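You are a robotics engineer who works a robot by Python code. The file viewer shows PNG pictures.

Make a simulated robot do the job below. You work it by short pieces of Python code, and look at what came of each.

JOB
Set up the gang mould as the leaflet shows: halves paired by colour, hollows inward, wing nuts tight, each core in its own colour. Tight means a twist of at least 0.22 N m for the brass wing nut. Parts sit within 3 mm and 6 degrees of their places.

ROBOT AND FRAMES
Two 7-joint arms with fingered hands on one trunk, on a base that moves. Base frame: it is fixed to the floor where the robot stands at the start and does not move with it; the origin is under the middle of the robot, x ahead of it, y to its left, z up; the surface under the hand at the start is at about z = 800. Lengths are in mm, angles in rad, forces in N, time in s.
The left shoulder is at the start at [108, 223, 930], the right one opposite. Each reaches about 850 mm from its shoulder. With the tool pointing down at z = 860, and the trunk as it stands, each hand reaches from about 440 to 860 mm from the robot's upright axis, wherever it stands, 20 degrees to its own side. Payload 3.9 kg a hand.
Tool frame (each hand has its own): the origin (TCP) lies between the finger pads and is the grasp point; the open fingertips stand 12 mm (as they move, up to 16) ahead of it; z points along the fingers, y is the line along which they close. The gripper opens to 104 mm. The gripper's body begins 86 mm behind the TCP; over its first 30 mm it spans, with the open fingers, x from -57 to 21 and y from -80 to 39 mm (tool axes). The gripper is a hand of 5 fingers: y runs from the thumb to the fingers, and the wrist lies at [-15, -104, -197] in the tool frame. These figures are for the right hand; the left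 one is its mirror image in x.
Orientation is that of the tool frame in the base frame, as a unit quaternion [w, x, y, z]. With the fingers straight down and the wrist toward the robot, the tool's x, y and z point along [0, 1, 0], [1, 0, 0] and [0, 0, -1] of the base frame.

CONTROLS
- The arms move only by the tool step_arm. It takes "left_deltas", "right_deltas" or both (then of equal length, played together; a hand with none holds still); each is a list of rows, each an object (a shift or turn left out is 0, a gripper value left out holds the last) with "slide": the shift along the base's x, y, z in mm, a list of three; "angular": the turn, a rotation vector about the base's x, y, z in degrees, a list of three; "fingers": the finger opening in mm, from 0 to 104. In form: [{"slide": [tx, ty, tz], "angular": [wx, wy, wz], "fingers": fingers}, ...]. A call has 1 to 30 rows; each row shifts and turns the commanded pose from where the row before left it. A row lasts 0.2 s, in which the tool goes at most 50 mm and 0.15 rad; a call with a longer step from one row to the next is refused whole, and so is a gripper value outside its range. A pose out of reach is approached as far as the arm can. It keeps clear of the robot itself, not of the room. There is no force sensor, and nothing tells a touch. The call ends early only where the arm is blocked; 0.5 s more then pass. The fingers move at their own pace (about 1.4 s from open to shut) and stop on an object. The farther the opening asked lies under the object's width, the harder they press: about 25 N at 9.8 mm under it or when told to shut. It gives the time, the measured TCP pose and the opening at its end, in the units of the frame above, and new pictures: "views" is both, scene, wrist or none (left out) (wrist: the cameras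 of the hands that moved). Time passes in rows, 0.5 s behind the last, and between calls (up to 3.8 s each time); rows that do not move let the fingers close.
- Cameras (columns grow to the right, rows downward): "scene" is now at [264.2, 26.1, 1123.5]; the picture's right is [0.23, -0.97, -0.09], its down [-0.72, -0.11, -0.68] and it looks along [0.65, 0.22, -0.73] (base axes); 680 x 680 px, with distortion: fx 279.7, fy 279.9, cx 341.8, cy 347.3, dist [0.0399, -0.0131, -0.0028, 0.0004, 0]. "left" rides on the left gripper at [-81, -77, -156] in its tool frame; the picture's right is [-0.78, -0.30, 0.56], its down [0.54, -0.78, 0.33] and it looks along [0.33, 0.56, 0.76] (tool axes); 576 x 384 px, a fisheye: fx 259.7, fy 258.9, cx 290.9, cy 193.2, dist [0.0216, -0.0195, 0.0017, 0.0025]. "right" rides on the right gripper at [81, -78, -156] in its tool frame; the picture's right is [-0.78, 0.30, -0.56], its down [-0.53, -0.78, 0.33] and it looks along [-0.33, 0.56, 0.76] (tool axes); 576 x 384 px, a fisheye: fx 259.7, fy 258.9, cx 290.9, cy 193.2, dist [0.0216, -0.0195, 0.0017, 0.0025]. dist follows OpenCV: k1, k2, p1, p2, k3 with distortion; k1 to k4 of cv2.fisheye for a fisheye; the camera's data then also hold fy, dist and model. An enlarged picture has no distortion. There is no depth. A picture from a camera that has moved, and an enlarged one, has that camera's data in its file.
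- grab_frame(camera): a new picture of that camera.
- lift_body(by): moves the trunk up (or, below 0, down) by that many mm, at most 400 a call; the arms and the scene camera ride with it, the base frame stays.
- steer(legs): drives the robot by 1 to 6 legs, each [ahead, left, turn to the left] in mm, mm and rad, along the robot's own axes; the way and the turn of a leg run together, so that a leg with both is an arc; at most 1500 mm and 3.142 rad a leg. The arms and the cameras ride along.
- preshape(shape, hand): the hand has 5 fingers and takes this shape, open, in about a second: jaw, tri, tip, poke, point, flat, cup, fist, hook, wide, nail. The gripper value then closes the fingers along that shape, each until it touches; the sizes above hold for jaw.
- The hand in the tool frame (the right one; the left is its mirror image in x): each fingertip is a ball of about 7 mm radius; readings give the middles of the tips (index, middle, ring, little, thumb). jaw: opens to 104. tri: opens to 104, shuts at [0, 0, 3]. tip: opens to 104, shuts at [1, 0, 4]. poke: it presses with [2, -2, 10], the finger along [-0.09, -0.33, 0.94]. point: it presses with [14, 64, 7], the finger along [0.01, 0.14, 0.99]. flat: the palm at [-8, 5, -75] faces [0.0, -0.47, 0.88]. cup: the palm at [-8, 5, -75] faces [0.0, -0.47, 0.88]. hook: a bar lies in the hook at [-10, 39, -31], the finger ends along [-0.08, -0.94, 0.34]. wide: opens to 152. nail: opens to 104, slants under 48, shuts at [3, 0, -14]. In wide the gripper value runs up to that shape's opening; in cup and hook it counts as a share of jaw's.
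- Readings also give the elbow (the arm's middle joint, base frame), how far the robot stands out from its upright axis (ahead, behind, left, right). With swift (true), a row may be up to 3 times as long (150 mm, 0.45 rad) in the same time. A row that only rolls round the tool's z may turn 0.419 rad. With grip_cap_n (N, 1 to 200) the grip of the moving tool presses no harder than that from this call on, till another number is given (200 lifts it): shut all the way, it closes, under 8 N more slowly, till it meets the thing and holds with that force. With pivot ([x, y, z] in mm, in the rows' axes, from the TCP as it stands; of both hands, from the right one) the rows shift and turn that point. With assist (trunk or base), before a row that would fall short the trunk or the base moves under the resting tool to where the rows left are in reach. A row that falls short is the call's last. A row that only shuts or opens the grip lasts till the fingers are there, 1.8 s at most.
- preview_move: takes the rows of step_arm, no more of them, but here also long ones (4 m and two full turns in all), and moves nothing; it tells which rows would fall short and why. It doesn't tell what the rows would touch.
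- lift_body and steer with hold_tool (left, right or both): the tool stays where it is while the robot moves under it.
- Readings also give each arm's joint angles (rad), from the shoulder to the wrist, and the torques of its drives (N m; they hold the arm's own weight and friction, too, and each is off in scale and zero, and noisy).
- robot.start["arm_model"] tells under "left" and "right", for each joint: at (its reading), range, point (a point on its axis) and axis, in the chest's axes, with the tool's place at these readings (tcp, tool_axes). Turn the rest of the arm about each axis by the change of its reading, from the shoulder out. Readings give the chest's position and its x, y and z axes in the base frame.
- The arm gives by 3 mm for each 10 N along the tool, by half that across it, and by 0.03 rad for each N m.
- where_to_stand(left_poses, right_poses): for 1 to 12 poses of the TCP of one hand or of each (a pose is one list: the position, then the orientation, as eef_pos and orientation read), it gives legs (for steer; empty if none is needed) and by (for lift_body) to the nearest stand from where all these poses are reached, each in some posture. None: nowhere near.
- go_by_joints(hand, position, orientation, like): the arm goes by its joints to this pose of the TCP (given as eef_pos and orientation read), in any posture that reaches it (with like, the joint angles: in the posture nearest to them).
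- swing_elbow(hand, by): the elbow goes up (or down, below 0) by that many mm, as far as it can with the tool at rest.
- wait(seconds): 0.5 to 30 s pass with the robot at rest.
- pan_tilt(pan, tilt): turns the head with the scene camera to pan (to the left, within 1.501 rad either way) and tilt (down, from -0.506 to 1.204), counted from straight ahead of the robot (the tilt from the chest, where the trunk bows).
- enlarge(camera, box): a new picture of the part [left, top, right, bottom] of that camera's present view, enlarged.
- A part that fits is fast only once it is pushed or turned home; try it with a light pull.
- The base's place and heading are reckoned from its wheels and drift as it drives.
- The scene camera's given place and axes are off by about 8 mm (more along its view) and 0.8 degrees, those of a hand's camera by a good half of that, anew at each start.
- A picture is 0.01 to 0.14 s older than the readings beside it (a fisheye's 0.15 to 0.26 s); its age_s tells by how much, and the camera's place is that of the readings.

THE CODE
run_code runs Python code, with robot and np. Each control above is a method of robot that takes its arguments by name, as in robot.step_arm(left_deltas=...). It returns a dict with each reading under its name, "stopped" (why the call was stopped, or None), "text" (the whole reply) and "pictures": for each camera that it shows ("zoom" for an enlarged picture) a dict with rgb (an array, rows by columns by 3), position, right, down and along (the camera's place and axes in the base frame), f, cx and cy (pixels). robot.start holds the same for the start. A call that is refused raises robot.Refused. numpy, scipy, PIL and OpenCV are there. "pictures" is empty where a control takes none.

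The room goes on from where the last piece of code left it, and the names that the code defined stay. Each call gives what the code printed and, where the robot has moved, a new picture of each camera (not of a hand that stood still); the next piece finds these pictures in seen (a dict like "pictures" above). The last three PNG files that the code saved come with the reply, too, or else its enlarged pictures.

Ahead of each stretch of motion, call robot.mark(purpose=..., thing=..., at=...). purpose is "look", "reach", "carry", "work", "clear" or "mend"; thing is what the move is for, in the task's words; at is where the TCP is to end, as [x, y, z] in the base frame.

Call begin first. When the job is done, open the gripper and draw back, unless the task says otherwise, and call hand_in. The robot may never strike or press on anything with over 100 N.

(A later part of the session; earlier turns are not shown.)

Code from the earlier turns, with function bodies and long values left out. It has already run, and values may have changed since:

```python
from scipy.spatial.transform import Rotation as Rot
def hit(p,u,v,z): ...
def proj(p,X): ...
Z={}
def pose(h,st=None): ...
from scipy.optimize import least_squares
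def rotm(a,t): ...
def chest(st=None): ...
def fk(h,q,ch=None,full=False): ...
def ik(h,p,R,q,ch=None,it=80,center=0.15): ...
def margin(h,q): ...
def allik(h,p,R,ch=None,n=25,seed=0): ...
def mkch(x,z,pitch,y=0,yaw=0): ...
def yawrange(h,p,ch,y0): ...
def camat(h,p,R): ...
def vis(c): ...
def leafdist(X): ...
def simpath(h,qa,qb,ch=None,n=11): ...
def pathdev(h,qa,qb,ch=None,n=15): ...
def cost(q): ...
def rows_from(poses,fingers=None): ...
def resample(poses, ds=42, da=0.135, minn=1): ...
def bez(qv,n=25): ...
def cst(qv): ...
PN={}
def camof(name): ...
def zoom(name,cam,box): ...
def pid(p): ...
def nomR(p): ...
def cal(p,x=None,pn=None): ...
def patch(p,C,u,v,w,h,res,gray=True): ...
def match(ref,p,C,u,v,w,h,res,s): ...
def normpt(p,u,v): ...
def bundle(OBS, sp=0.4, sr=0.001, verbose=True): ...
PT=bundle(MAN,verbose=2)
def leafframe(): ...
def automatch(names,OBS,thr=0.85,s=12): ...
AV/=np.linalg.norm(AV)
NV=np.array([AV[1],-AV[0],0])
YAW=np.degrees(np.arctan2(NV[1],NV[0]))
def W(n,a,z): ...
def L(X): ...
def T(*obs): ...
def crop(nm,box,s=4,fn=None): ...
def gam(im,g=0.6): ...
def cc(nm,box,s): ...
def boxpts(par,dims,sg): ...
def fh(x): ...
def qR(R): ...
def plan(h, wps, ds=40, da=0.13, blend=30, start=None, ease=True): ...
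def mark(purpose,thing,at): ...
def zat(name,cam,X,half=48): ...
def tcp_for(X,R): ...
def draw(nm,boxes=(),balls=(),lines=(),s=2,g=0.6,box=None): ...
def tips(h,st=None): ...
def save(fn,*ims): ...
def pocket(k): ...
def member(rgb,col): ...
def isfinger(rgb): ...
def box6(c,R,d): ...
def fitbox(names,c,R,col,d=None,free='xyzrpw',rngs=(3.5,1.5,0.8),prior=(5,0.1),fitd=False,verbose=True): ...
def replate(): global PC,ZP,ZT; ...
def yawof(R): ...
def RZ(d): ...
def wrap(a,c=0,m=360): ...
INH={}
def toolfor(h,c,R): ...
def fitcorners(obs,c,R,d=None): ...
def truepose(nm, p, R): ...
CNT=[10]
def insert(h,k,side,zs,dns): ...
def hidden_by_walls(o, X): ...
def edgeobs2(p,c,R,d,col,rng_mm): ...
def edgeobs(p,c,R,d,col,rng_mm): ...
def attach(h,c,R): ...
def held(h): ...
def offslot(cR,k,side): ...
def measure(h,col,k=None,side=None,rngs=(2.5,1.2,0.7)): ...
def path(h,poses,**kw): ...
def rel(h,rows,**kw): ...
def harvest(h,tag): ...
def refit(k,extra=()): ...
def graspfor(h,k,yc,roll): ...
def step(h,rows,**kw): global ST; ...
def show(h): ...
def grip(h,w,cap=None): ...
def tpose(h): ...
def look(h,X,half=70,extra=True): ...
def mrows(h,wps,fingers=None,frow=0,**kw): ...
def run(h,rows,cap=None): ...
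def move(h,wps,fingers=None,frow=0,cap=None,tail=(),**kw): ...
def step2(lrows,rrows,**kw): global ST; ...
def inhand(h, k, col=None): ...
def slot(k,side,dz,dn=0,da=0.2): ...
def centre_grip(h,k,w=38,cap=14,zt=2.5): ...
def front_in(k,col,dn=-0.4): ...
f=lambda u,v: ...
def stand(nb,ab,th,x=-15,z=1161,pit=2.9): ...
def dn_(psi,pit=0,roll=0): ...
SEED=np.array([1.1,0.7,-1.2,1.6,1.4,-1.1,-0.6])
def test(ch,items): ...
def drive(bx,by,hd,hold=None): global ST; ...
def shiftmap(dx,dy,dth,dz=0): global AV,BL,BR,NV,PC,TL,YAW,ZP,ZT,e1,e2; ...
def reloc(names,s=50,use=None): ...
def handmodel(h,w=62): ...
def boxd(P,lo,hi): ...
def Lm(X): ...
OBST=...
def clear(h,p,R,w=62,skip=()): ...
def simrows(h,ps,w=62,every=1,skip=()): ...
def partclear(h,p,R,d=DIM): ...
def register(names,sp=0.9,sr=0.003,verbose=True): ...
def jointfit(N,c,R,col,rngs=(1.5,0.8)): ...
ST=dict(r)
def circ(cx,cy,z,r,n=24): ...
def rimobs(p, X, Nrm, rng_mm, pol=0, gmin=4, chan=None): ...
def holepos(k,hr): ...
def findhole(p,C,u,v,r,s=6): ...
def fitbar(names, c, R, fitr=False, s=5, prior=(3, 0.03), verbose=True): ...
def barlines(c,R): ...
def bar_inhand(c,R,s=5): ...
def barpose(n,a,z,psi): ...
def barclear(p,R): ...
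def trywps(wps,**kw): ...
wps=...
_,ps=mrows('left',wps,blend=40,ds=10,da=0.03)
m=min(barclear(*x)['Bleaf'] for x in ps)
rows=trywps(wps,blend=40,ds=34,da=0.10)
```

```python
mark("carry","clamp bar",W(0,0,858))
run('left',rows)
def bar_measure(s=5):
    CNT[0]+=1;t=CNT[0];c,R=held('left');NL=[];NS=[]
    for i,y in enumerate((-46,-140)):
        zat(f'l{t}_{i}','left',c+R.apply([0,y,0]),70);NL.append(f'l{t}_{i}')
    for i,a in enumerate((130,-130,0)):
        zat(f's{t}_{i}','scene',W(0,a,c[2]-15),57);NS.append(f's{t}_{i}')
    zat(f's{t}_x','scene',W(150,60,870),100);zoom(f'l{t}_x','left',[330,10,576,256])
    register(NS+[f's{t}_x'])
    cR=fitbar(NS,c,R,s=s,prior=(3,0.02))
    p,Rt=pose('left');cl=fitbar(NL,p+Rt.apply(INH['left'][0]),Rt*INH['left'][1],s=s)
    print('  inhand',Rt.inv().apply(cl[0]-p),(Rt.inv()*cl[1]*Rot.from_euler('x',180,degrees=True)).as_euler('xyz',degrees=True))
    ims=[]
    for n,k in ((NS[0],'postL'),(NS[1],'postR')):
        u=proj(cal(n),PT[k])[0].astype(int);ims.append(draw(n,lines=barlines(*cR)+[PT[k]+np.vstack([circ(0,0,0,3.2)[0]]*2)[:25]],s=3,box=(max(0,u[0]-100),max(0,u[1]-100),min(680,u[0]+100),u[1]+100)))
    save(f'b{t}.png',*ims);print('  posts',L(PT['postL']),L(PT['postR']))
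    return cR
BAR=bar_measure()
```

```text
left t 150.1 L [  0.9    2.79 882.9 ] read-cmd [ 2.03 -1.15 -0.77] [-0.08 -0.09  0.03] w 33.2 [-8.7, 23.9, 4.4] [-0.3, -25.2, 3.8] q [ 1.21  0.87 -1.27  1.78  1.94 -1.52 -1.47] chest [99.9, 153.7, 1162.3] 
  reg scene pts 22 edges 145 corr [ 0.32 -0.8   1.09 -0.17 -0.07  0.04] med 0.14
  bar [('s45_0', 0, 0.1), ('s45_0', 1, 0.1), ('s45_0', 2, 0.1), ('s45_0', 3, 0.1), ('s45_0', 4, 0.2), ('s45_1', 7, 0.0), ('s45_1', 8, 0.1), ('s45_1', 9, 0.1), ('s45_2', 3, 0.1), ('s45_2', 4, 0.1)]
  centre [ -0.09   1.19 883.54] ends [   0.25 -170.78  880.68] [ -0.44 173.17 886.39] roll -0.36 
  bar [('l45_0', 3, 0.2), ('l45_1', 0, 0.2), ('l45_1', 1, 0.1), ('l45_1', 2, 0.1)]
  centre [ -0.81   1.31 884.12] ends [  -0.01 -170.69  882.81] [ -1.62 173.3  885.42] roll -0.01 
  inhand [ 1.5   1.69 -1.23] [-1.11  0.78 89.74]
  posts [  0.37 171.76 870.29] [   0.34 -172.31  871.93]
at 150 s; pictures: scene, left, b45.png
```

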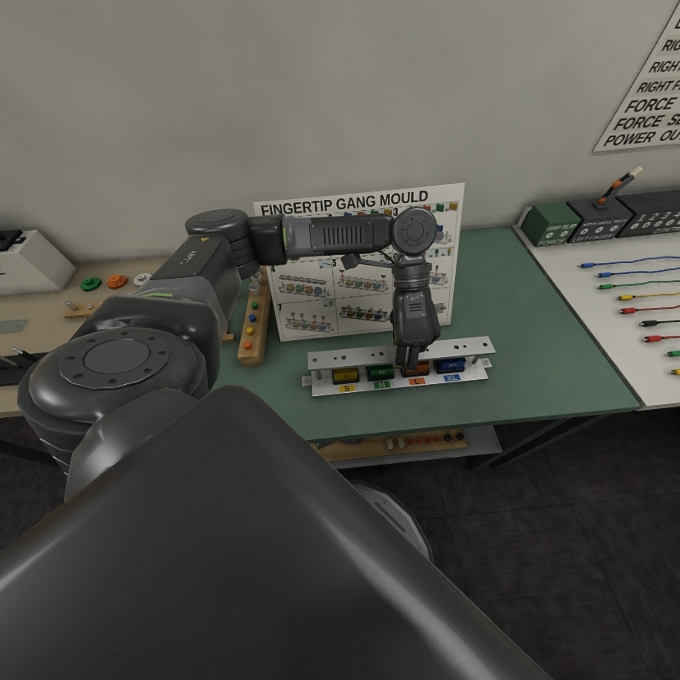

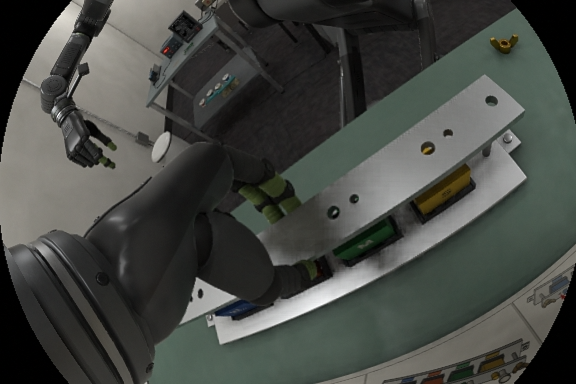

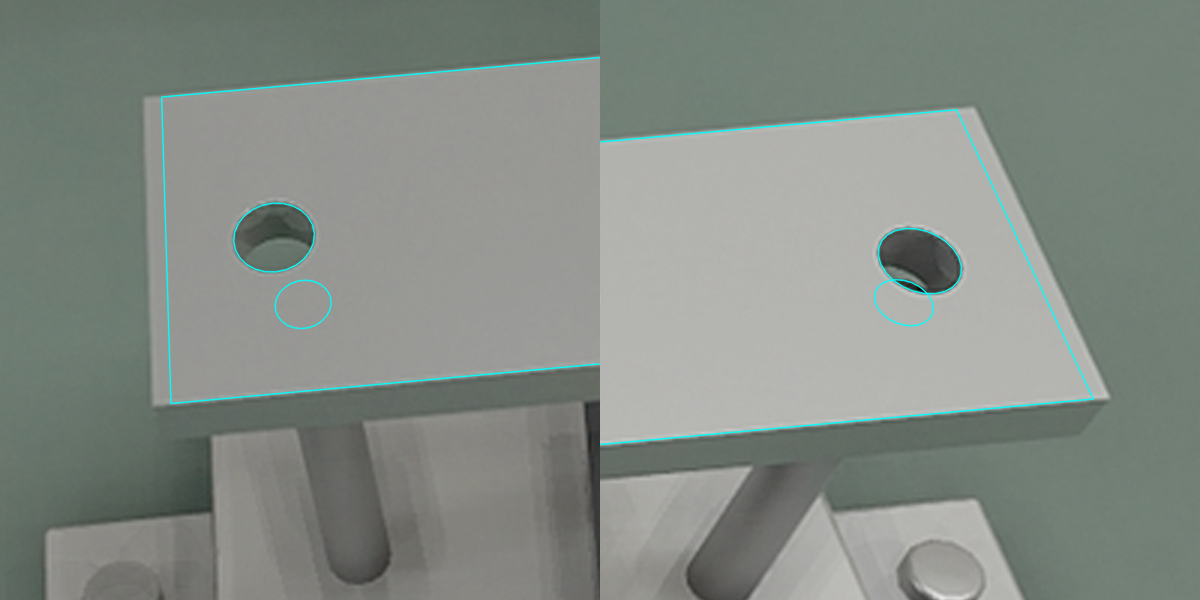

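```python
def fitcircle(names,C,r,pol=0,rngs=(1.2,0.6),fixz=False,fitr=True,axis=None):
    C=np.array(C,float);Rm=axis or RZ(0)
    for rg_ in rngs:
        l,nr=circ(0,0,0,1,32);l=Rm.apply(l);nr=Rm.apply(nr);A=[(cal(n),)+rimobs(cal(n),C+l*r,nr,rg_,pol) for n in names];A=[a for a in A if len(a[1])>6]
        fun=lambda x:np.r_[np.concatenate([((proj(p,C+x[:3]+l[i]*(r+x[3]))-u)*nn_).sum(1) for p,i,u,nn_ in A]),x[2]*(100 if fixz else 0.1),x[3]*(0.3 if fitr else 100)]
        s=least_squares(fun,np.zeros(4),loss='cauchy',f_scale=0.8);C=C+s.x[:3];r+=s.x[3]
    return C,r,np.median(np.abs(s.fun)).round(2),[len(a[1]) for a in A]
for nm,uv in [('s43_a',(129,284)),('s43_b',(561,243)),('s40_a',(125,286))]:
    print(nm,[L(hit(cal(nm),*uv,z)).round(2) for z in (870,870.6,871.6)])
print('left base',L(hit(cal('s43_a'),147,368,ZP)),'right base',L(hit(cal('s43_b'),499,336,ZP)))
t=CNT[0];zoom(f'l{t}_y','left',[300,200,540,384]);zoom(f'l{t}_z','left',[440,90,560,210]);zoom(f'l{t}_w','left',[180,260,300,380])
register([f'l{t}_0',f'l{t}_1',f'l{t}_x',f'l{t}_y',f'l{t}_z',f'l{t}_w'])
fitbar([f'l{t}_0',f'l{t}_1',f'l{t}_w'],*BAR,s=3)
BAR=fitbar([f'l{t}_0',f'l{t}_1',f'l{t}_w',f's{t}_0',f's{t}_1',f's{t}_2'],*BAR,s=3)
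```

```text
s43_a [array([  0.55, 171.97, 870.  ]), array([  0.18, 171.92, 870.6 ]), array([ -0.43, 171.83, 871.6 ])]
s43_b [array([   1.67, -173.36,  870.  ]), array([   1.3 , -172.99,  870.6 ]), array([   0.68, -172.37,  871.6 ])]
s40_a [array([  0.65, 171.5 , 870.  ]), array([  0.28, 171.44, 870.6 ]), array([ -0.33, 171.35, 871.6 ])]
left base [ -0.32 172.02 810.6 ] right base [   0.08 -171.93  810.6 ]
  reg left pts 1 edges 104 corr [ 0.64 -0.55  3.05 -0.32  0.09 -0.31] med 0.07
  bar [('l45_0', 3, 0.4), ('l45_1', 0, 0.2), ('l45_1', 1, 0.1), ('l45_1', 2, 0.1), ('l45_w', 7, 0.2)]
  centre [ -0.97   1.01 884.53] ends [  -0.79 -170.99  883.42] [ -1.16 173.   885.64] roll -0.36 
  bar [('l45_0', 3, 1.1), ('l45_1', 0, 2.9), ('l45_1', 1, 1.5), ('l45_1', 2, 0.6), ('l45_w', 7, 5.3), ('s45_0', 0, 0.1), ('s45_0', 1, 0.1), ('s45_0', 2, 0.2), ('s45_0', 3, 0.3), ('s45_0', 4, 0.5), ('s45_1', 7, 0.6), ('s45_1', 8, 0.6), ('s45_1', 9, 0.7), ('s45_2', 3, 0.2), ('s45_2', 4, 0.3)]
  centre [ -0.51   1.15 884.1 ] ends [  -0.11 -170.82  881.19] [ -0.91 173.13 887.01] roll -0.91
at 150 s; pictures: 537_zoom.png, 538_zoom.png, 539_zoom.png
```

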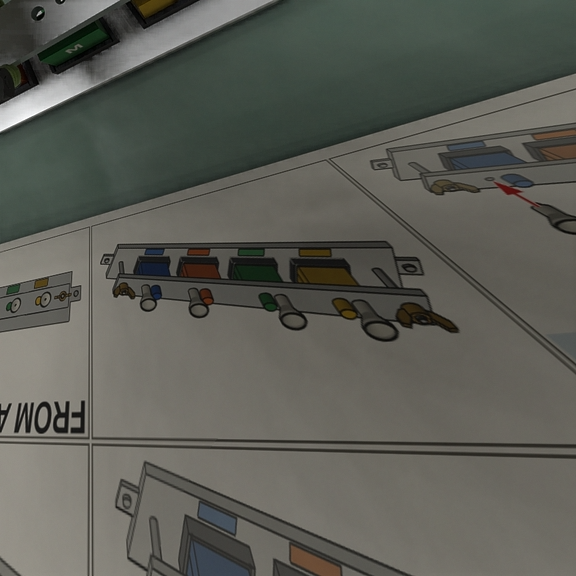

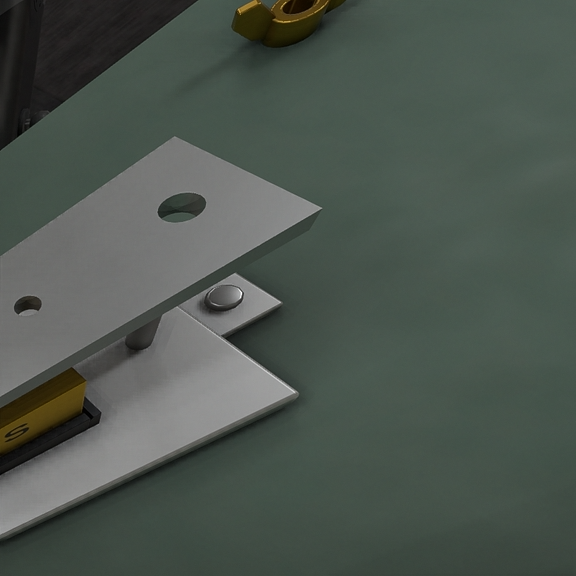

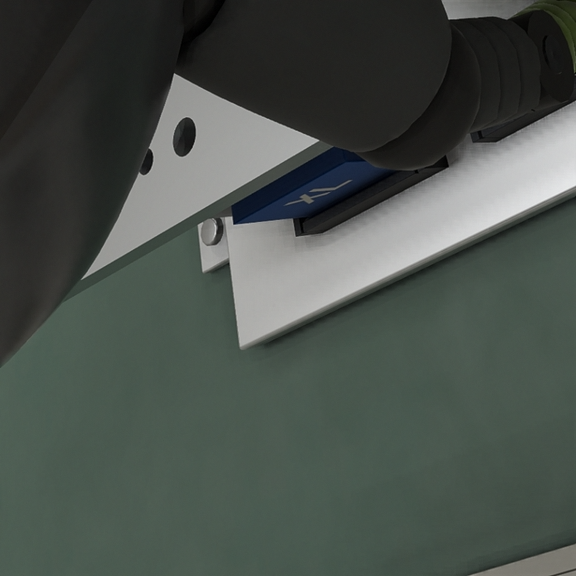

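```python
def barrows(dR,dL):
    # move the right and left end holes by (n,a,z); a is shared
    dR,dL=np.array(dR,float),np.array(dL,float);m=(dR+dL)/2;d=(dL-dR)/344
    w=NV*d[2]+np.array([0,0,-d[0]])
    return {'slide':[float(x) for x in NV*m[0]+AV*m[1]+[0,0,m[2]]],'angular':[float(x) for x in np.degrees(w)]}
test_=Rot.from_rotvec(barrows((0,0,0),(1,0,-3))['angular'],degrees=True).apply(AV*344)-AV*344;print(test_@NV,test_[2])
step('left',[barrows((0.3,-1.4,0.3),(0.3,-1.4,-3.5))]);show('left')
attach('left',BAR[0]+NV*0.3-AV*1.4-[0,0,1.6],Rot.from_rotvec(barrows((0.3,-1.4,0.3),(0.3,-1.4,-3.5))['angular'],degrees=True)*BAR[1])
_inh=INH['left']
BAR=bar_measure()
t=CNT[0];zat(f'l{t}_e','left',PT['postL'],48)
```

```text
0.9999859158698571 -2.99995774760957
left t 151.5 L [  0.55   2.43 881.6 ] read-cmd [ 1.55 -0.02 -0.47] [ 0.31 -0.09 -0.13] w 33.0 [-8.7, 23.9, 4.4] [-0.3, -25.2, 3.8] q [ 1.21  0.87 -1.27  1.78  1.94 -1.52 -1.47] chest [99.8, 153.5, 1162.3] 
  reg scene pts 23 edges 150 corr [ 0.39 -0.79  1.03 -0.15 -0.09  0.11] med 0.15
  bar [('s46_0', 0, 0.1), ('s46_0', 1, 0.1), ('s46_0', 2, 0.1), ('s46_0', 3, 0.1), ('s46_0', 4, 0.1), ('s46_1', 7, 0.1), ('s46_1', 8, 0.1), ('s46_1', 9, 0.1), ('s46_2', 3, 0.1), ('s46_2', 4, 0.1)]
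  centre [  0.46   1.26 882.56] ends [   2.07 -170.73  883.11] [ -1.15 173.25 882.01] roll -0.96 
  bar [('l46_0', 3, 0.2), ('l46_1', 0, 0.2), ('l46_1', 1, 0.2), ('l46_1', 2, 0.1)]
  centre [ -0.45   1.57 881.84] ends [   1.38 -170.42  882.48] [ -2.27 173.56 881.21] roll -0.53 
  inhand [ 0.87  0.99 -0.24] [-0.72  0.18 89.24]
  posts [  0.37 171.76 870.29] [   0.34 -172.31  871.93]
at 152 s; pictures: scene, b46.png
```

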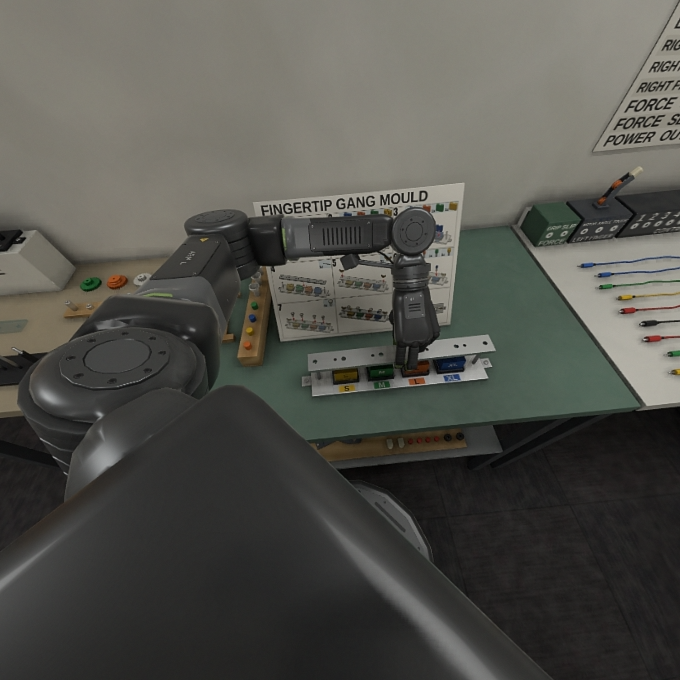

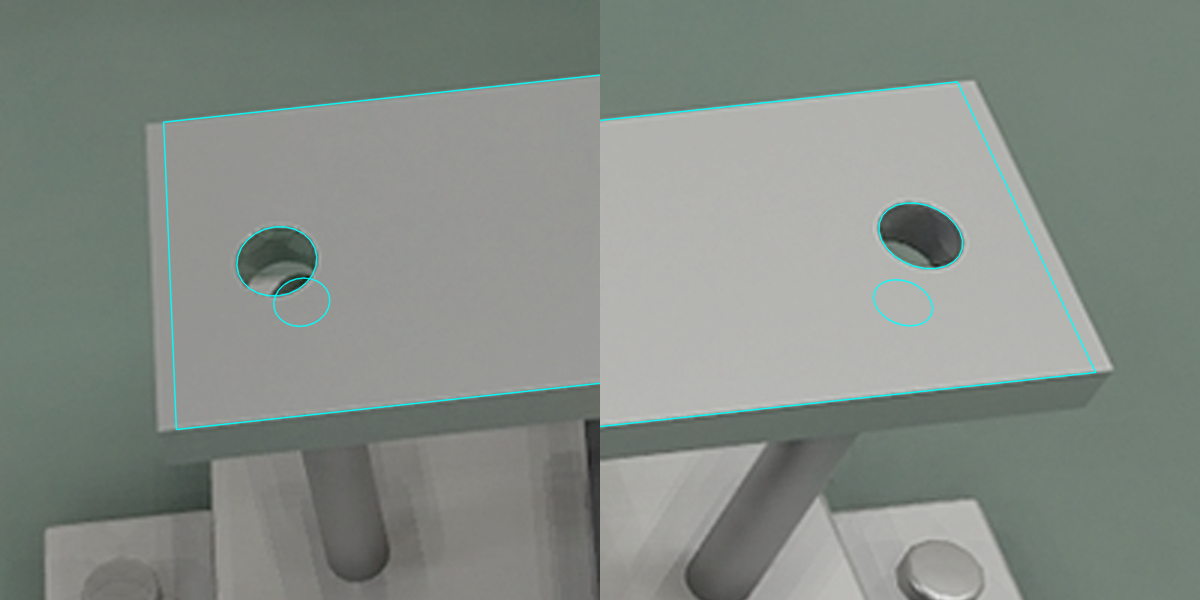

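```python
BAR=bar_measure();print(ST['time_s'])
t=CNT[0];zat(f'l{t}_e','left',PT['postL'],48)
```

```text
reg scene pts 22 edges 147 corr [ 0.39 -0.8   1.13 -0.17 -0.11  0.1 ] med 0.15
  bar [('s47_0', 0, 0.1), ('s47_0', 1, 0.1), ('s47_0', 2, 0.0), ('s47_0', 3, 0.1), ('s47_0', 4, 0.1), ('s47_1', 7, 0.1), ('s47_1', 8, 0.1), ('s47_1', 9, 0.1), ('s47_2', 3, 0.1), ('s47_2', 4, 0.2)]
  centre [  0.43   1.22 882.57] ends [   2.15 -170.77  883.01] [ -1.29 173.21 882.14] roll -0.98 
  bar [('l47_0', 3, 0.2), ('l47_1', 0, 0.2), ('l47_1', 1, 0.2), ('l47_1', 2, 0.1)]
  centre [ -0.45   1.57 881.84] ends [   1.38 -170.42  882.48] [ -2.27 173.56 881.21] roll -0.53 
  inhand [ 0.87  0.99 -0.24] [-0.72  0.18 89.24]
  posts [  0.37 171.76 870.29] [   0.34 -172.31  871.93]
151.5
at 152 s; pictures: b47.png
```

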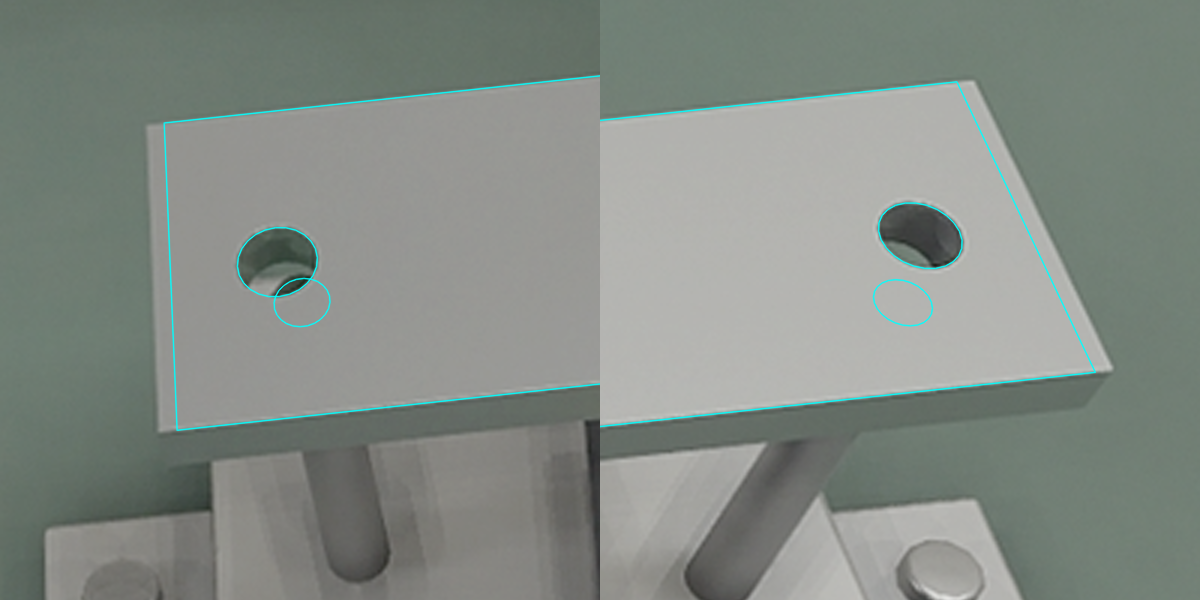

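```python
def barstep(ds):
    global BAR
    rows=[barrows(*d) for d in ds];step('left',rows);show('left');c,R=BAR
    for r_ in rows:c=c+r_['slide'];R=Rot.from_rotvec(r_['angular'],degrees=True)*R
    attach('left',c,R);BAR=bar_measure()
barstep([((-1.7,-1.2,-1.5),(1.1,-1.2,-1.2))])
```

```text
left t 152.2 L [ -0.06   1.12 880.  ] read-cmd [ 1.23 -0.08 -0.72] [ 0.33 -0.18 -0.07] w 32.8 [-8.7, 23.9, 4.4] [-0.4, -24.6, 3.0] q [ 1.21  0.86 -1.27  1.77  1.94 -1.52 -1.48] chest [99.8, 153.2, 1162.3] 
  reg scene pts 20 edges 140 corr [ 0.33 -0.7   1.13 -0.14 -0.07  0.05] med 0.14
  bar [('s48_0', 0, 0.1), ('s48_0', 1, 0.1), ('s48_0', 2, 0.1), ('s48_0', 3, 0.1), ('s48_0', 4, 0.2), ('s48_1', 7, 0.1), ('s48_1', 8, 0.1), ('s48_1', 9, 0.1), ('s48_2', 3, 0.1), ('s48_2', 4, 0.1)]
  centre [ -0.67  -1.26 881.05] ends [  -2.59 -173.25  881.27] [  1.24 170.73 880.84] roll -0.92 
  bar [('l48_0', 3, 0.2), ('l48_1', 0, 0.2), ('l48_1', 1, 0.1), ('l48_1', 2, 0.0)]
  centre [ -1.35  -2.09 880.92] ends [  -2.64 -174.08  880.91] [ -0.06 169.91 880.93] roll -0.63 
  inhand [ 3.23  1.25 -0.9 ] [-0.83  0.17 89.88]
  posts [  0.37 171.76 870.29] [   0.34 -172.31  871.93]
at 152 s; pictures: scene, b48.png
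```

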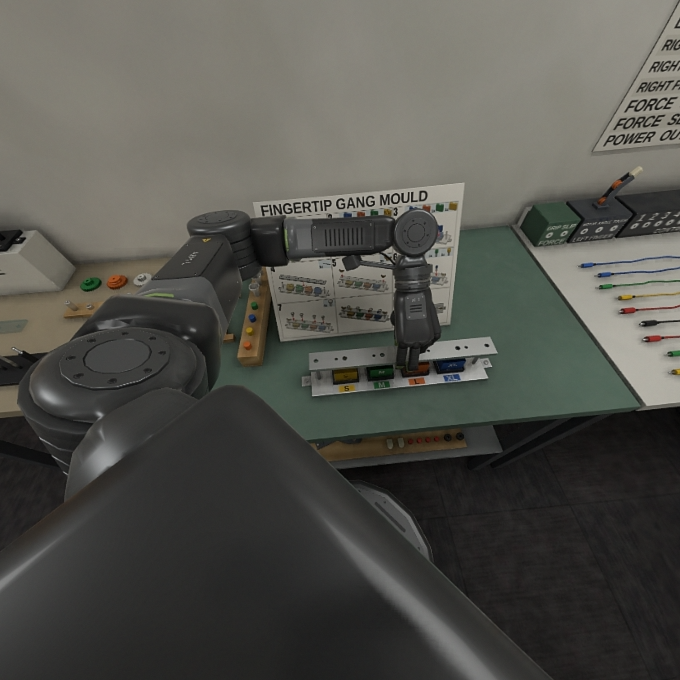

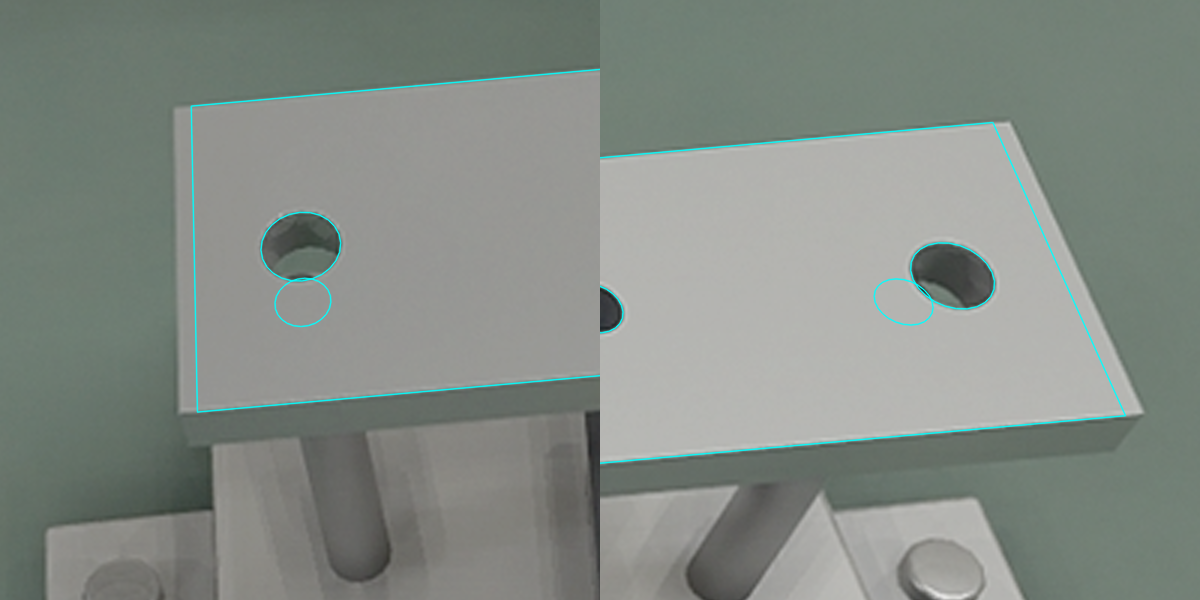

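```python
for t in (44,45,46,47,48):
    ns=[f'l{t}_0',f'l{t}_1'];pd=pid(Z[ns[0]]);sv=PN.pop(pd,None)
    p=cal(ns[0]);Rc=nomR(p)
    if t==44: c0,R0=W(213.17,410.5,902.57),RZ(YAW-89.66)
    else: c0,R0=W(0,0,882.5),RZ(YAW-180)
    c,R=fitbar(ns,c0,R0,s=6,verbose=False,prior=(10,0.1))
    if sv is not None:PN[pd]=sv
    if t==44:ref=Rc.inv()*R
    print(t,R.inv().apply(p['position']-c),(ref.inv()*Rc.inv()*R).as_rotvec(degrees=True),p['position'],p['age_s'])
```

```text
44 [-75.04 -83.43 154.27] [-0. -0.  0.] [ 663.74  396.74 1055.97] 0.227
45 [-75.64 -83.95 153.43] [-0.57  0.1   0.32] [ 545.83    6.76 1038.09] 0.219
46 [-76.42 -82.28 153.84] [-0.12  0.14  0.78] [ 547.13    7.56 1035.09] 0.2
47 [-76.43 -82.27 153.84] [-0.11  0.14  0.78] [ 547.13    7.56 1035.09] 0.2
48 [-75.2  -83.71 153.75] [-0.25  0.04  0.17] [ 546.02    3.36 1034.29] 0.199
at 152 s; pictures: none, as the robot has not moved
```

```python
barstep([((2.1,0.9,0),(-1.2,0.9,0)),((0,0,-2),(0,0,-2)),((0,0,-2.2),(0,0,-2.2))])
```

```text
left t 152.9 L [  0.49   0.19 878.9 ] read-cmd [ 1.05 -1.9   2.38] [ 0.18  0.   -0.14] w 32.9 [-8.7, 23.9, 4.4] [1.0, -24.6, 2.9] q [ 1.2   0.86 -1.27  1.77  1.93 -1.52 -1.48] chest [99.7, 153.5, 1162.4] 
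  reg scene pts 21 edges 145 corr [ 0.27 -0.74  1.3  -0.14 -0.06  0.  ] med 0.15
  bar [('s49_0', 0, 0.1), ('s49_0', 1, 0.1), ('s49_0', 2, 0.1), ('s49_0', 3, 0.1), ('s49_0', 4, 0.1), ('s49_1', 7, 0.1), ('s49_1', 8, 0.1), ('s49_1', 9, 0.1), ('s49_2', 3, 0.1), ('s49_2', 4, 0.1)]
  centre [  0.6   -1.07 880.15] ends [  -0.83 -173.06  879.81] [  2.04 170.93 880.5 ] roll -0.81 
  bar [('l49_0', 3, 0.2), ('l49_0', 4, 0.2), ('l49_1', 0, 0.2), ('l49_1', 1, 0.1), ('l49_1', 2, 0.1)]
  centre [ -0.72  -1.73 880.36] ends [  -2.33 -173.72  879.53] [  0.88 170.26 881.18] roll -0.31 
  inhand [ 1.96  1.2  -1.44] [-1.28  0.34 90.46]
  posts [  0.37 171.76 870.29] [   0.34 -172.31  871.93]
at 153 s; pictures: scene, b49.png
```

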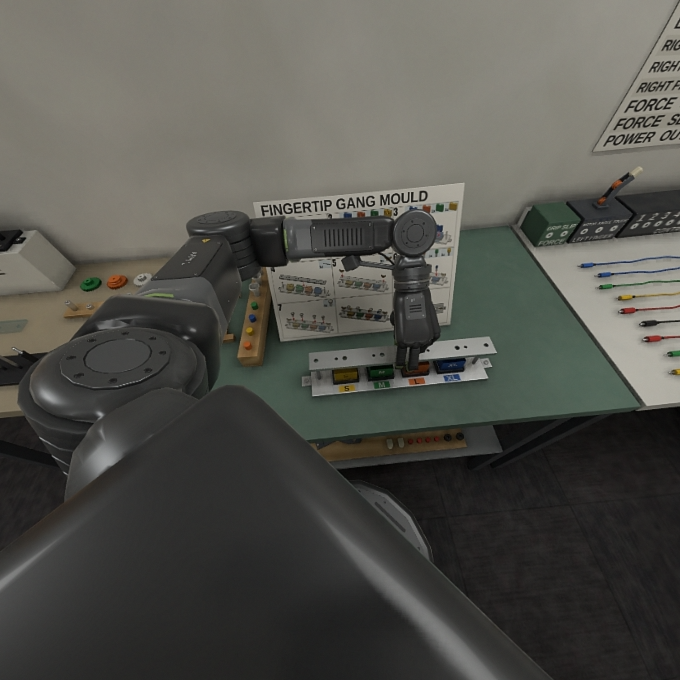

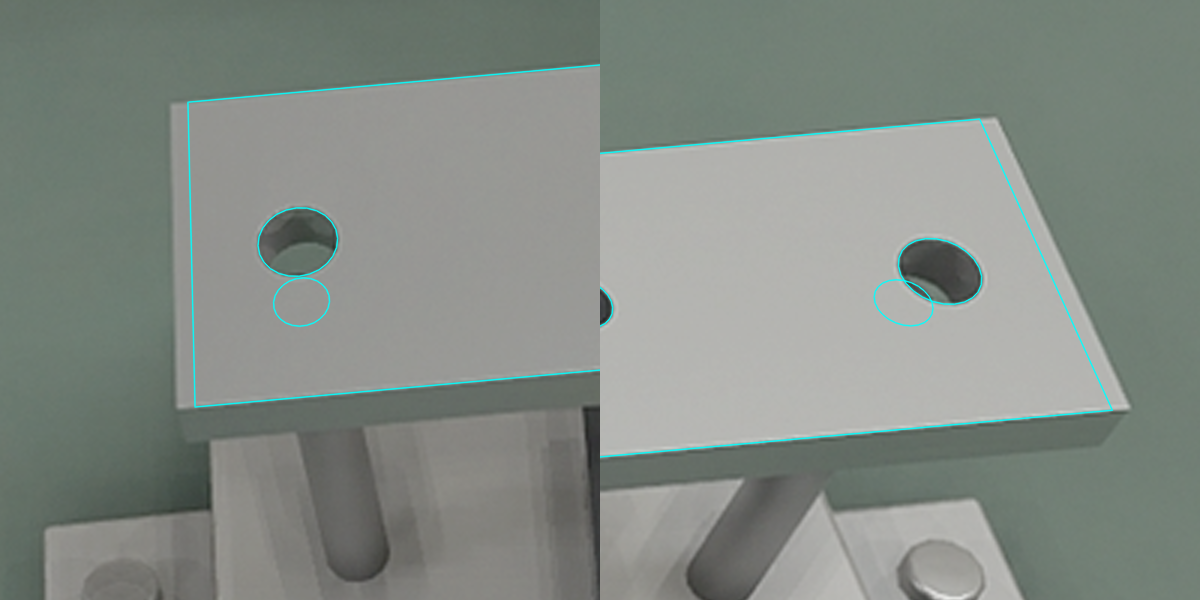

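```python
barstep([((0.6,0.6,1.8),(-1.1,0.6,1.8)),((0.6,0.5,0),(-1.1,0.5,0)),((0,0,0),(0,0,0)),((0,0,-2),(0,0,-2))])
```

```text
left t 154.0 L [  1.01   2.1  875.6 ] read-cmd [ 2.17 -1.26 -0.72] [ 0.25 -0.08 -0.3 ] w 33.0 [-8.7, 23.9, 4.4] [1.0, -24.6, 2.9] q [ 1.2   0.87 -1.27  1.78  1.93 -1.51 -1.47] chest [99.9, 153.4, 1162.3] 
  reg scene pts 22 edges 136 corr [ 0.43 -0.86  1.16 -0.15 -0.09  0.09] med 0.17
  bar [('s50_0', 0, 0.1), ('s50_0', 1, 0.1), ('s50_0', 2, 0.1), ('s50_0', 3, 0.1), ('s50_0', 4, 0.1), ('s50_1', 7, 0.1), ('s50_1', 8, 0.1), ('s50_1', 9, 0.1), ('s50_2', 3, 0.1), ('s50_2', 4, 0.1)]
  centre [ -0.51   0.2  877.26] ends [  -0.63 -171.8   877.29] [ -0.4  172.2  877.24] roll -0.73 
  bar [('l50_0', 3, 0.2), ('l50_0', 4, 0.2), ('l50_1', 0, 0.2), ('l50_1', 1, 0.1), ('l50_1', 2, 0.1)]
  centre [ -1.32  -0.35 876.39] ends [  -1.63 -172.35  874.85] [ -1.02 171.64 877.92] roll -0.46 
  inhand [ 2.45  2.33 -0.78] [-1.43  0.26 90.44]
  posts [  0.37 171.76 870.29] [   0.34 -172.31  871.93]
at 154 s; pictures: scene, b50.png
```

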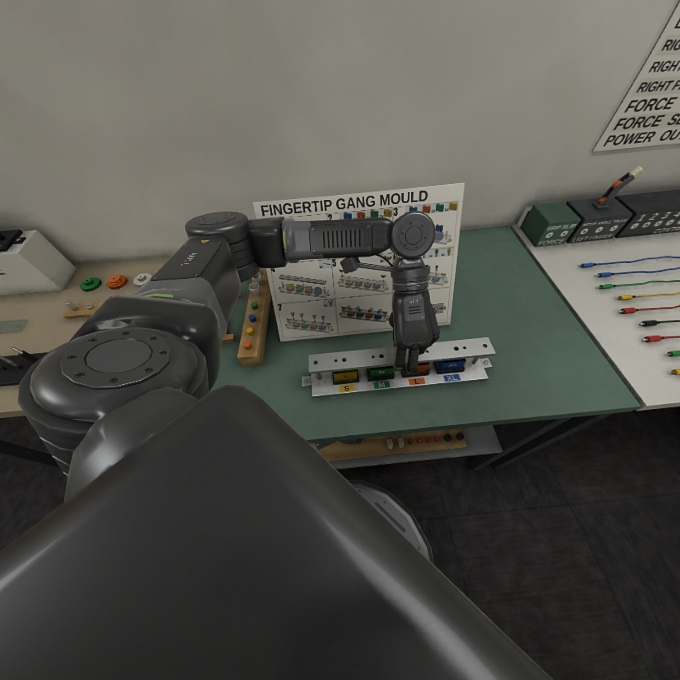

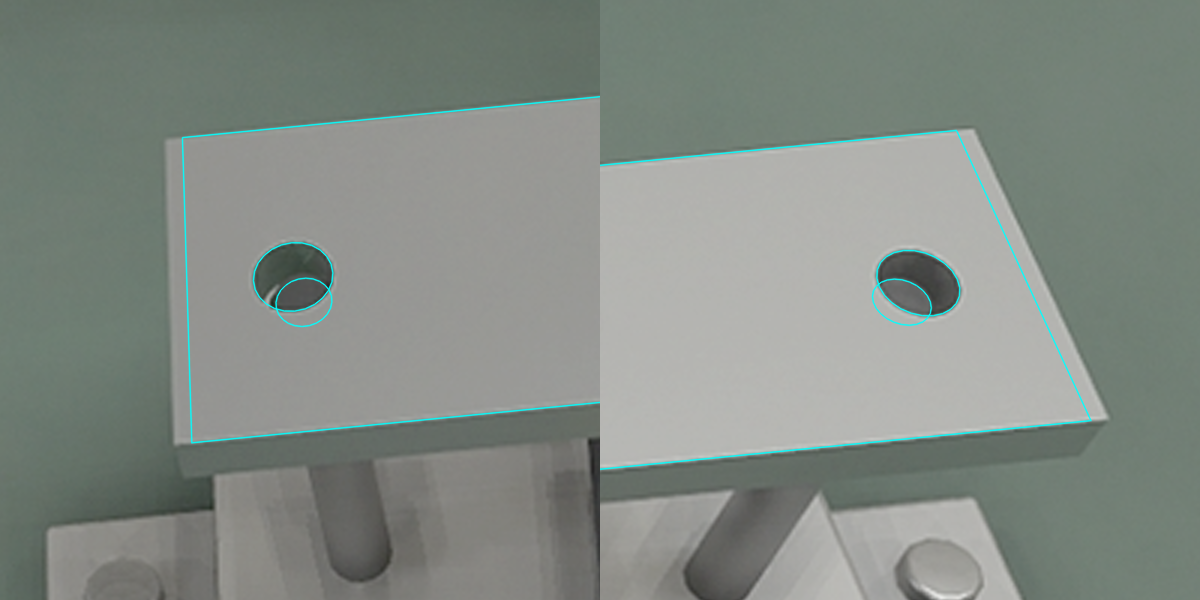

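```python
barstep([((0.15,0,d),(0.15,0,d)) for d in (-3,-5,-5,-4,-2.2)])
```

```text
left t 155.3 L [ -0.43   1.57 858.5 ] read-cmd [-0.07 -1.45  1.38] [ 0.25 -0.08 -0.3 ] w 33.0 [-8.7, 23.9, 4.4] [-0.5, -25.4, 3.1] q [ 1.16  0.86 -1.28  1.76  1.9  -1.48 -1.5 ] chest [99.8, 153.3, 1162.3] 
  reg scene pts 20 edges 121 corr [ 0.27 -0.78  1.12 -0.16 -0.07  0.05] med 0.2
  bar [('s51_0', 1, 0.1), ('s51_0', 2, 0.1), ('s51_0', 3, 0.1), ('s51_0', 4, 0.3), ('s51_1', 7, 0.1), ('s51_1', 8, 0.1), ('s51_2', 3, 0.2), ('s51_2', 4, 0.2)]
  centre [ -0.38  -0.58 858.16] ends [  -0.12 -172.58  858.35] [ -0.64 171.42 857.97] roll -0.36 
  bar [('l51_0', 3, 0.1), ('l51_1', 1, 0.1), ('l51_1', 2, 0.1)]
  centre [ -0.8    0.17 859.95] ends [   0.13 -171.82  858.48] [ -1.74 172.16 861.42] roll -0.45 
  inhand [ 1.42  0.36 -1.43] [-1.41  0.26 90.03]
  posts [  0.37 171.76 870.29] [   0.34 -172.31  871.93]
at 155 s; pictures: scene, left, b51.png
```

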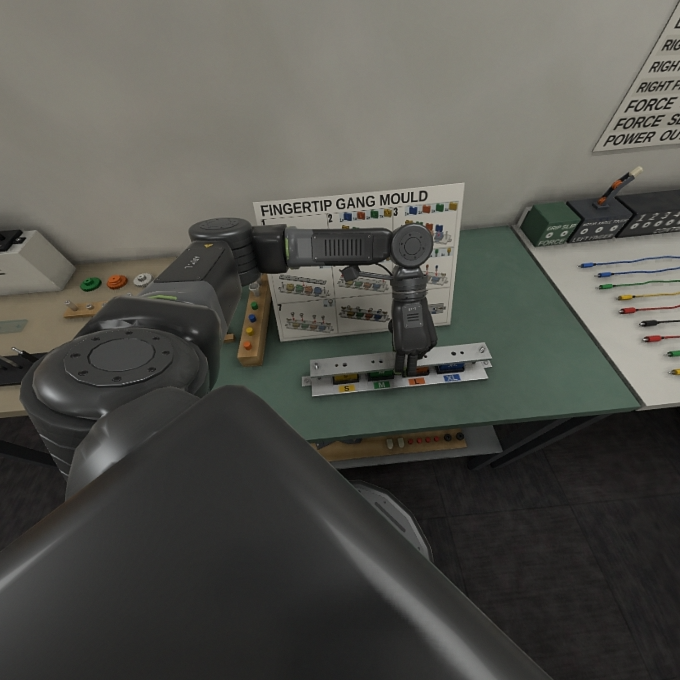

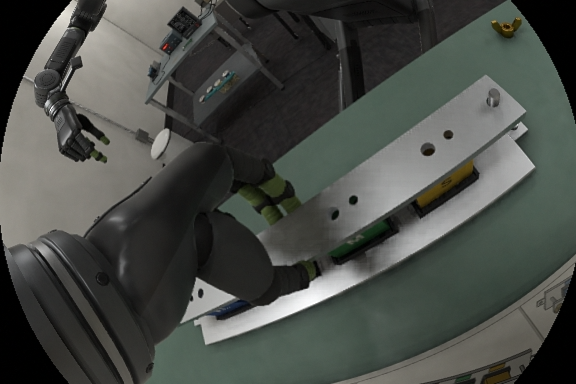

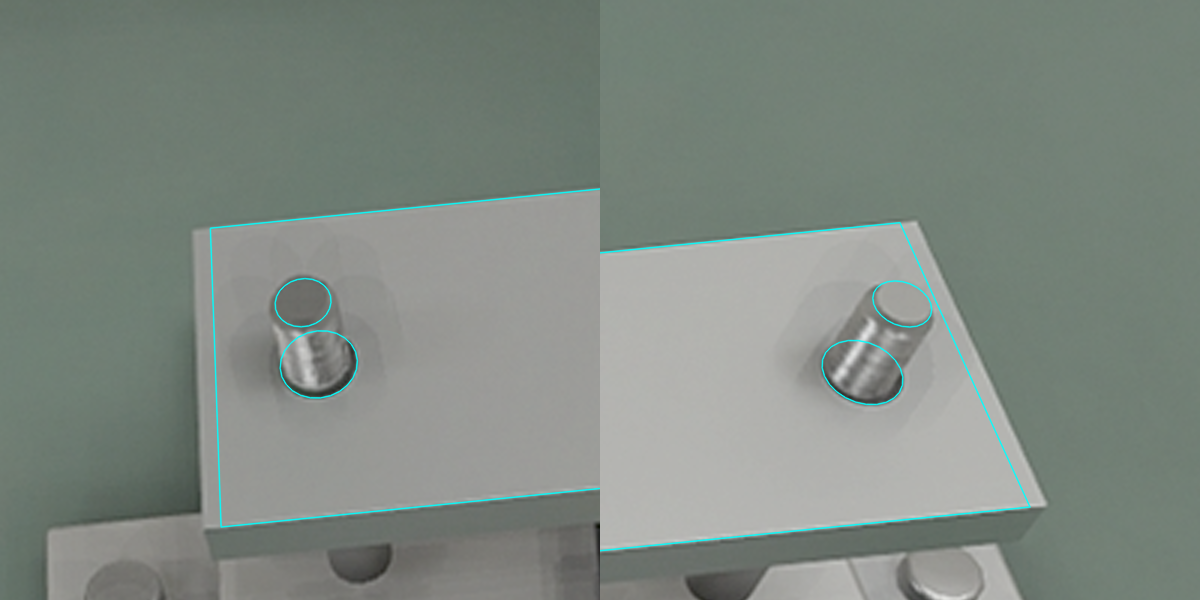

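```python
def yr(h,p,ch,y0):
    p=W(*p);q0,e,a=ik(h,p,dn_(y0),SEED,ch,it=40)
    if e>1: return (0,0)
    out=[]
    for s in (-1,1):
        q=q0.copy();y=y0
        while abs(y-y0)<200:
            q2,e,a=ik(h,p,dn_(y+s*15),q,ch,it=14)
            if e>1 or a>0.01 or margin(h,q2)<0.1:break
            q=q2;y+=s*15
        out.append(y)
    return tuple(out)
def mg(h,p,R,ch):
    q,e,a=ik(h,W(*p),R,SEED,ch,it=40);return round(margin(h,q),2) if e<1 and a<0.01 else -round(e)
for nb,ab,th in [(-379,150,-47),(-379,40,-47),(-379,-30,-40),(-379,-60,-25),(-400,-100,-30),(-430,-120,-20),(-465,-100,0),(-420,-180,-15),(-465,0,0),(-379,0,-25)]:
    ch=stand(nb,ab,th);sh=L(fk('left',SEED,ch,True)[2][1]).round()
    print((nb,ab,th),'sh',sh[:2],'n1',mg('left',(-85,296,812),dn_(-28),ch),'n2',mg('left',(-78,391,812),dn_(-8),ch),'postL',yr('left',(0,172,880),ch,-100),'postR',yr('left',(0,-172,880),ch,-80),'f4',mg('left',(358,310,868),dn_(-55),ch),mg('left',(358,310,868),dn_(-45,-12),ch))
```

```text
(-379, 150, -47) sh [-201.  285.] n1 -99 n2 -41 postL (-280, -100) postR (-215, 55) f4 0.65 0.58
(-379, 40, -47) sh [-201.  175.] n1 0.02 n2 -2 postL (-235, -100) postR (-275, -20) f4 0.43 0.37
(-379, -30, -40) sh [-219.  125.] n1 -39 n2 -71 postL (-235, -85) postR (-275, -20) f4 0.67 -2
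(-379, -60, -25) sh [-264.  132.] n1 0.19 n2 0.15 postL (-205, -55) postR (-260, -5) f4 -20 0.51
(-400, -100, -30) sh [-269.   81.] n1 0.2 n2 0.17 postL (-205, -40) postR (-260, -20) f4 -57 -32
(-430, -120, -20) sh [-332.   81.] n1 0.44 n2 0.48 postL (-175, -10) postR (-245, -5) f4 -114 -97
(-465, -100, 0) sh [-442.  122.] n1 0.57 n2 0.72 postL (-160, 50) postR (-170, 70) f4 -201 -183
(-420, -180, -15) sh [-340.   29.] n1 0.41 n2 0.55 postL (-160, 65) postR (-245, -5) f4 -146 -132
(-465, 0, 0) sh [-442.  222.] n1 0.38 n2 0.46 postL (-175, 35) postR (-125, 10) f4 -174 -151
(-379, 0, -25) sh [-264.  192.] n1 0.03 n2 0.18 postL (-265, -70) postR (-230, 40) f4 0.47 0.81
at 155 s; pictures: none, as the robot has not moved
```

```python
p,R=tpose('left');mark("clear","clamp bar",p+[0,0,65])
grip('left',56)
move('left',[(p+[0,0,65],R)],ds=30)
b=W(-455,-110,0)
mark("reach","wing nut",W(-85,296,812))
drive(b[0],b[1],YAW-5)
r=robot.pan_tilt(pan=0.3,tilt=0.85);ST=dict(r)
```

```text
left t 157.0 L [ -0.83   0.9  857.9 ] read-cmd [-0.57 -2.05  0.78] [ 0.25 -0.08 -0.3 ] w 55.9 [-7.3, 35.2, 3.8] [-0.8, -36.3, 2.5] q [ 1.16  0.86 -1.28  1.76  1.9  -1.48 -1.5 ] chest [99.6, 153.5, 1162.3] 
left t 158.2 L [  1.54   3.19 921.9 ] read-cmd [ 2.13 -0.15 -0.22] [ 0.25 -0.08 -0.3 ] w 55.9 [-7.3, 35.2, 3.8] [-0.8, -36.3, 2.5] q [ 1.29  0.89 -1.24  1.81  2.   -1.57 -1.41] chest [99.3, 153.0, 1160.5] 
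leg [46.07418589101466, -272.0579851759139, 0.7337970200134625]
time_s: 161.0
left_eef_pos: [388.2, -16.2, 922.7]
left_orientation: [-0.002, 0.884, -0.467, 0.01]
left_width: 55.9
left_shape: tri
left_fingertips: [[-7.3, 35.2, 3.8], [7.7, 34.7, 4.4], [24.8, -7.8, -55.1], [36.3, -8.0, -62.0], [-0.8, -36.3, 2.5]]
left_joint angles: [1.286, 0.885, -1.244, 1.81, 2.005, -1.567, -1.407]
left_joint torques: [13.49, 3.05, 8.81, 1.79, 0.64, 0.13, -0.04]
left_elbow: [327.9, 292.1, 1090.2]
right_eef_pos: [268.5, -505.8, 922.3]
right_orientation: [0.08, 0.368, 0.926, -0.031]
right_width: 58.6
right_shape: tip
right_fingertips: [[-0.5, 35.7, 4.1], [-9.2, -4.3, -47.1], [-24.2, -7.1, -56.2], [-37.0, -8.4, -62.2], [-0.1, -36.7, 3.1]]
right_joint angles: [1.422, 1.628, -1.518, 2.187, 1.716, -0.806, -0.639]
right_joint torques: [4.91, 2.81, 6.14, 1.02, 0.11, 0.98, 0.02]
right_elbow: [-107.4, -650.6, 1163.0]
trunk travel left (down, up): [-275.0, 116.0]
robot x, y, heading: [-6.8, -106.8, -0.227]
stands out: [506.0, 381.0, 538.0, 618.0]
chest position: [-22.7, -103.6, 1160.4]
chest axes: [[0.9727, -0.2267, -0.0504], [0.227, 0.9739, 0.0011], [0.0488, -0.0125, 0.9987]]
head pan, tilt: [0.719, 0.949]
at 162 s; pictures: scene, right, left
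```

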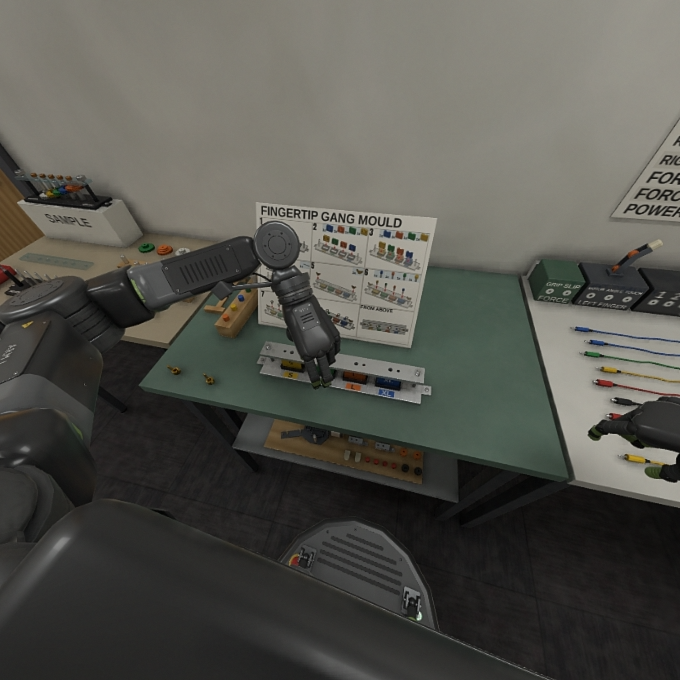

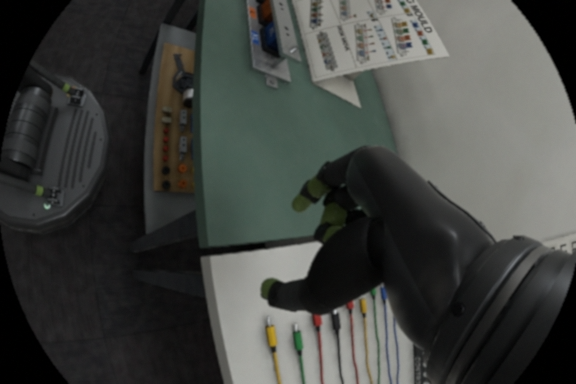

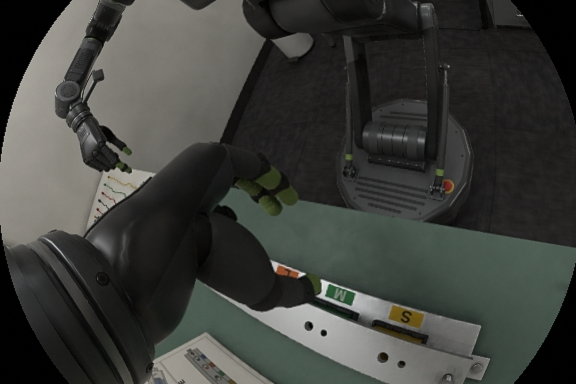

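```python
zoom('s52_a','scene',[240,310,355,425]);zoom('s52_b','scene',[330,320,445,435]);zoom('s52_c','scene',[240,170,460,390]);zoom('s52_n','scene',[135,320,250,435]);zoom('l52_a','left',[260,230,440,384])
reloc(['s52_a','s52_b','s52_c','l52_a'],use=['scene'])
register(['s52_a','s52_b','s52_c','s52_n','l52_a'])
BAR=fitbar(['s52_a','s52_b','l52_a'],W(0,0,858.5),RZ(YAW-180),s=3)
for nm,uv in [('n1',(-85.5,295.6)),('n2',(-78,391.4))]:
    u=proj(cal('s52_n'),W(*uv,810))[0];print(nm,u)
save('c1.png',Z['s52_n']['rgb'],draw('s52_b',lines=barlines(*BAR),s=1))
```

```text
['scene'] 39 [-0.87  3.    0.4 ] rms mm 2.59
['scene'] 39 [-0.87  3.    0.4 ] rms mm 2.59
['scene'] 39 [ 0.04  0.02 -0.  ] rms mm 0.07
['scene'] 39 [ 0.04  0.02 -0.  ] rms mm 0.07
  reg left pts 1 edges 26 corr [-1.28  1.2   0.34  0.23  0.37 -0.38] med 0.05
  reg scene pts 39 edges 82 corr [ 0.16 -0.7   0.84 -0.17 -0.06  0.14] med 0.09
  bar [('s52_a', 1, 0.4), ('s52_a', 2, 0.4), ('s52_b', 5, 0.3), ('s52_b', 6, 0.3), ('s52_b', 7, 0.4), ('s52_b', 8, 0.6), ('l52_a', 1, 0.4), ('l52_a', 2, 0.4), ('l52_a', 3, 0.2), ('l52_a', 4, 0.2)]
  centre [ -0.85  -0.43 859.  ] ends [  -1.09 -172.43  859.42] [ -0.61 171.57 858.59] roll 0.29 
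n1 [435.72 353.48]
n2 [235.97 295.93]
at 162 s; pictures: c1.png
```

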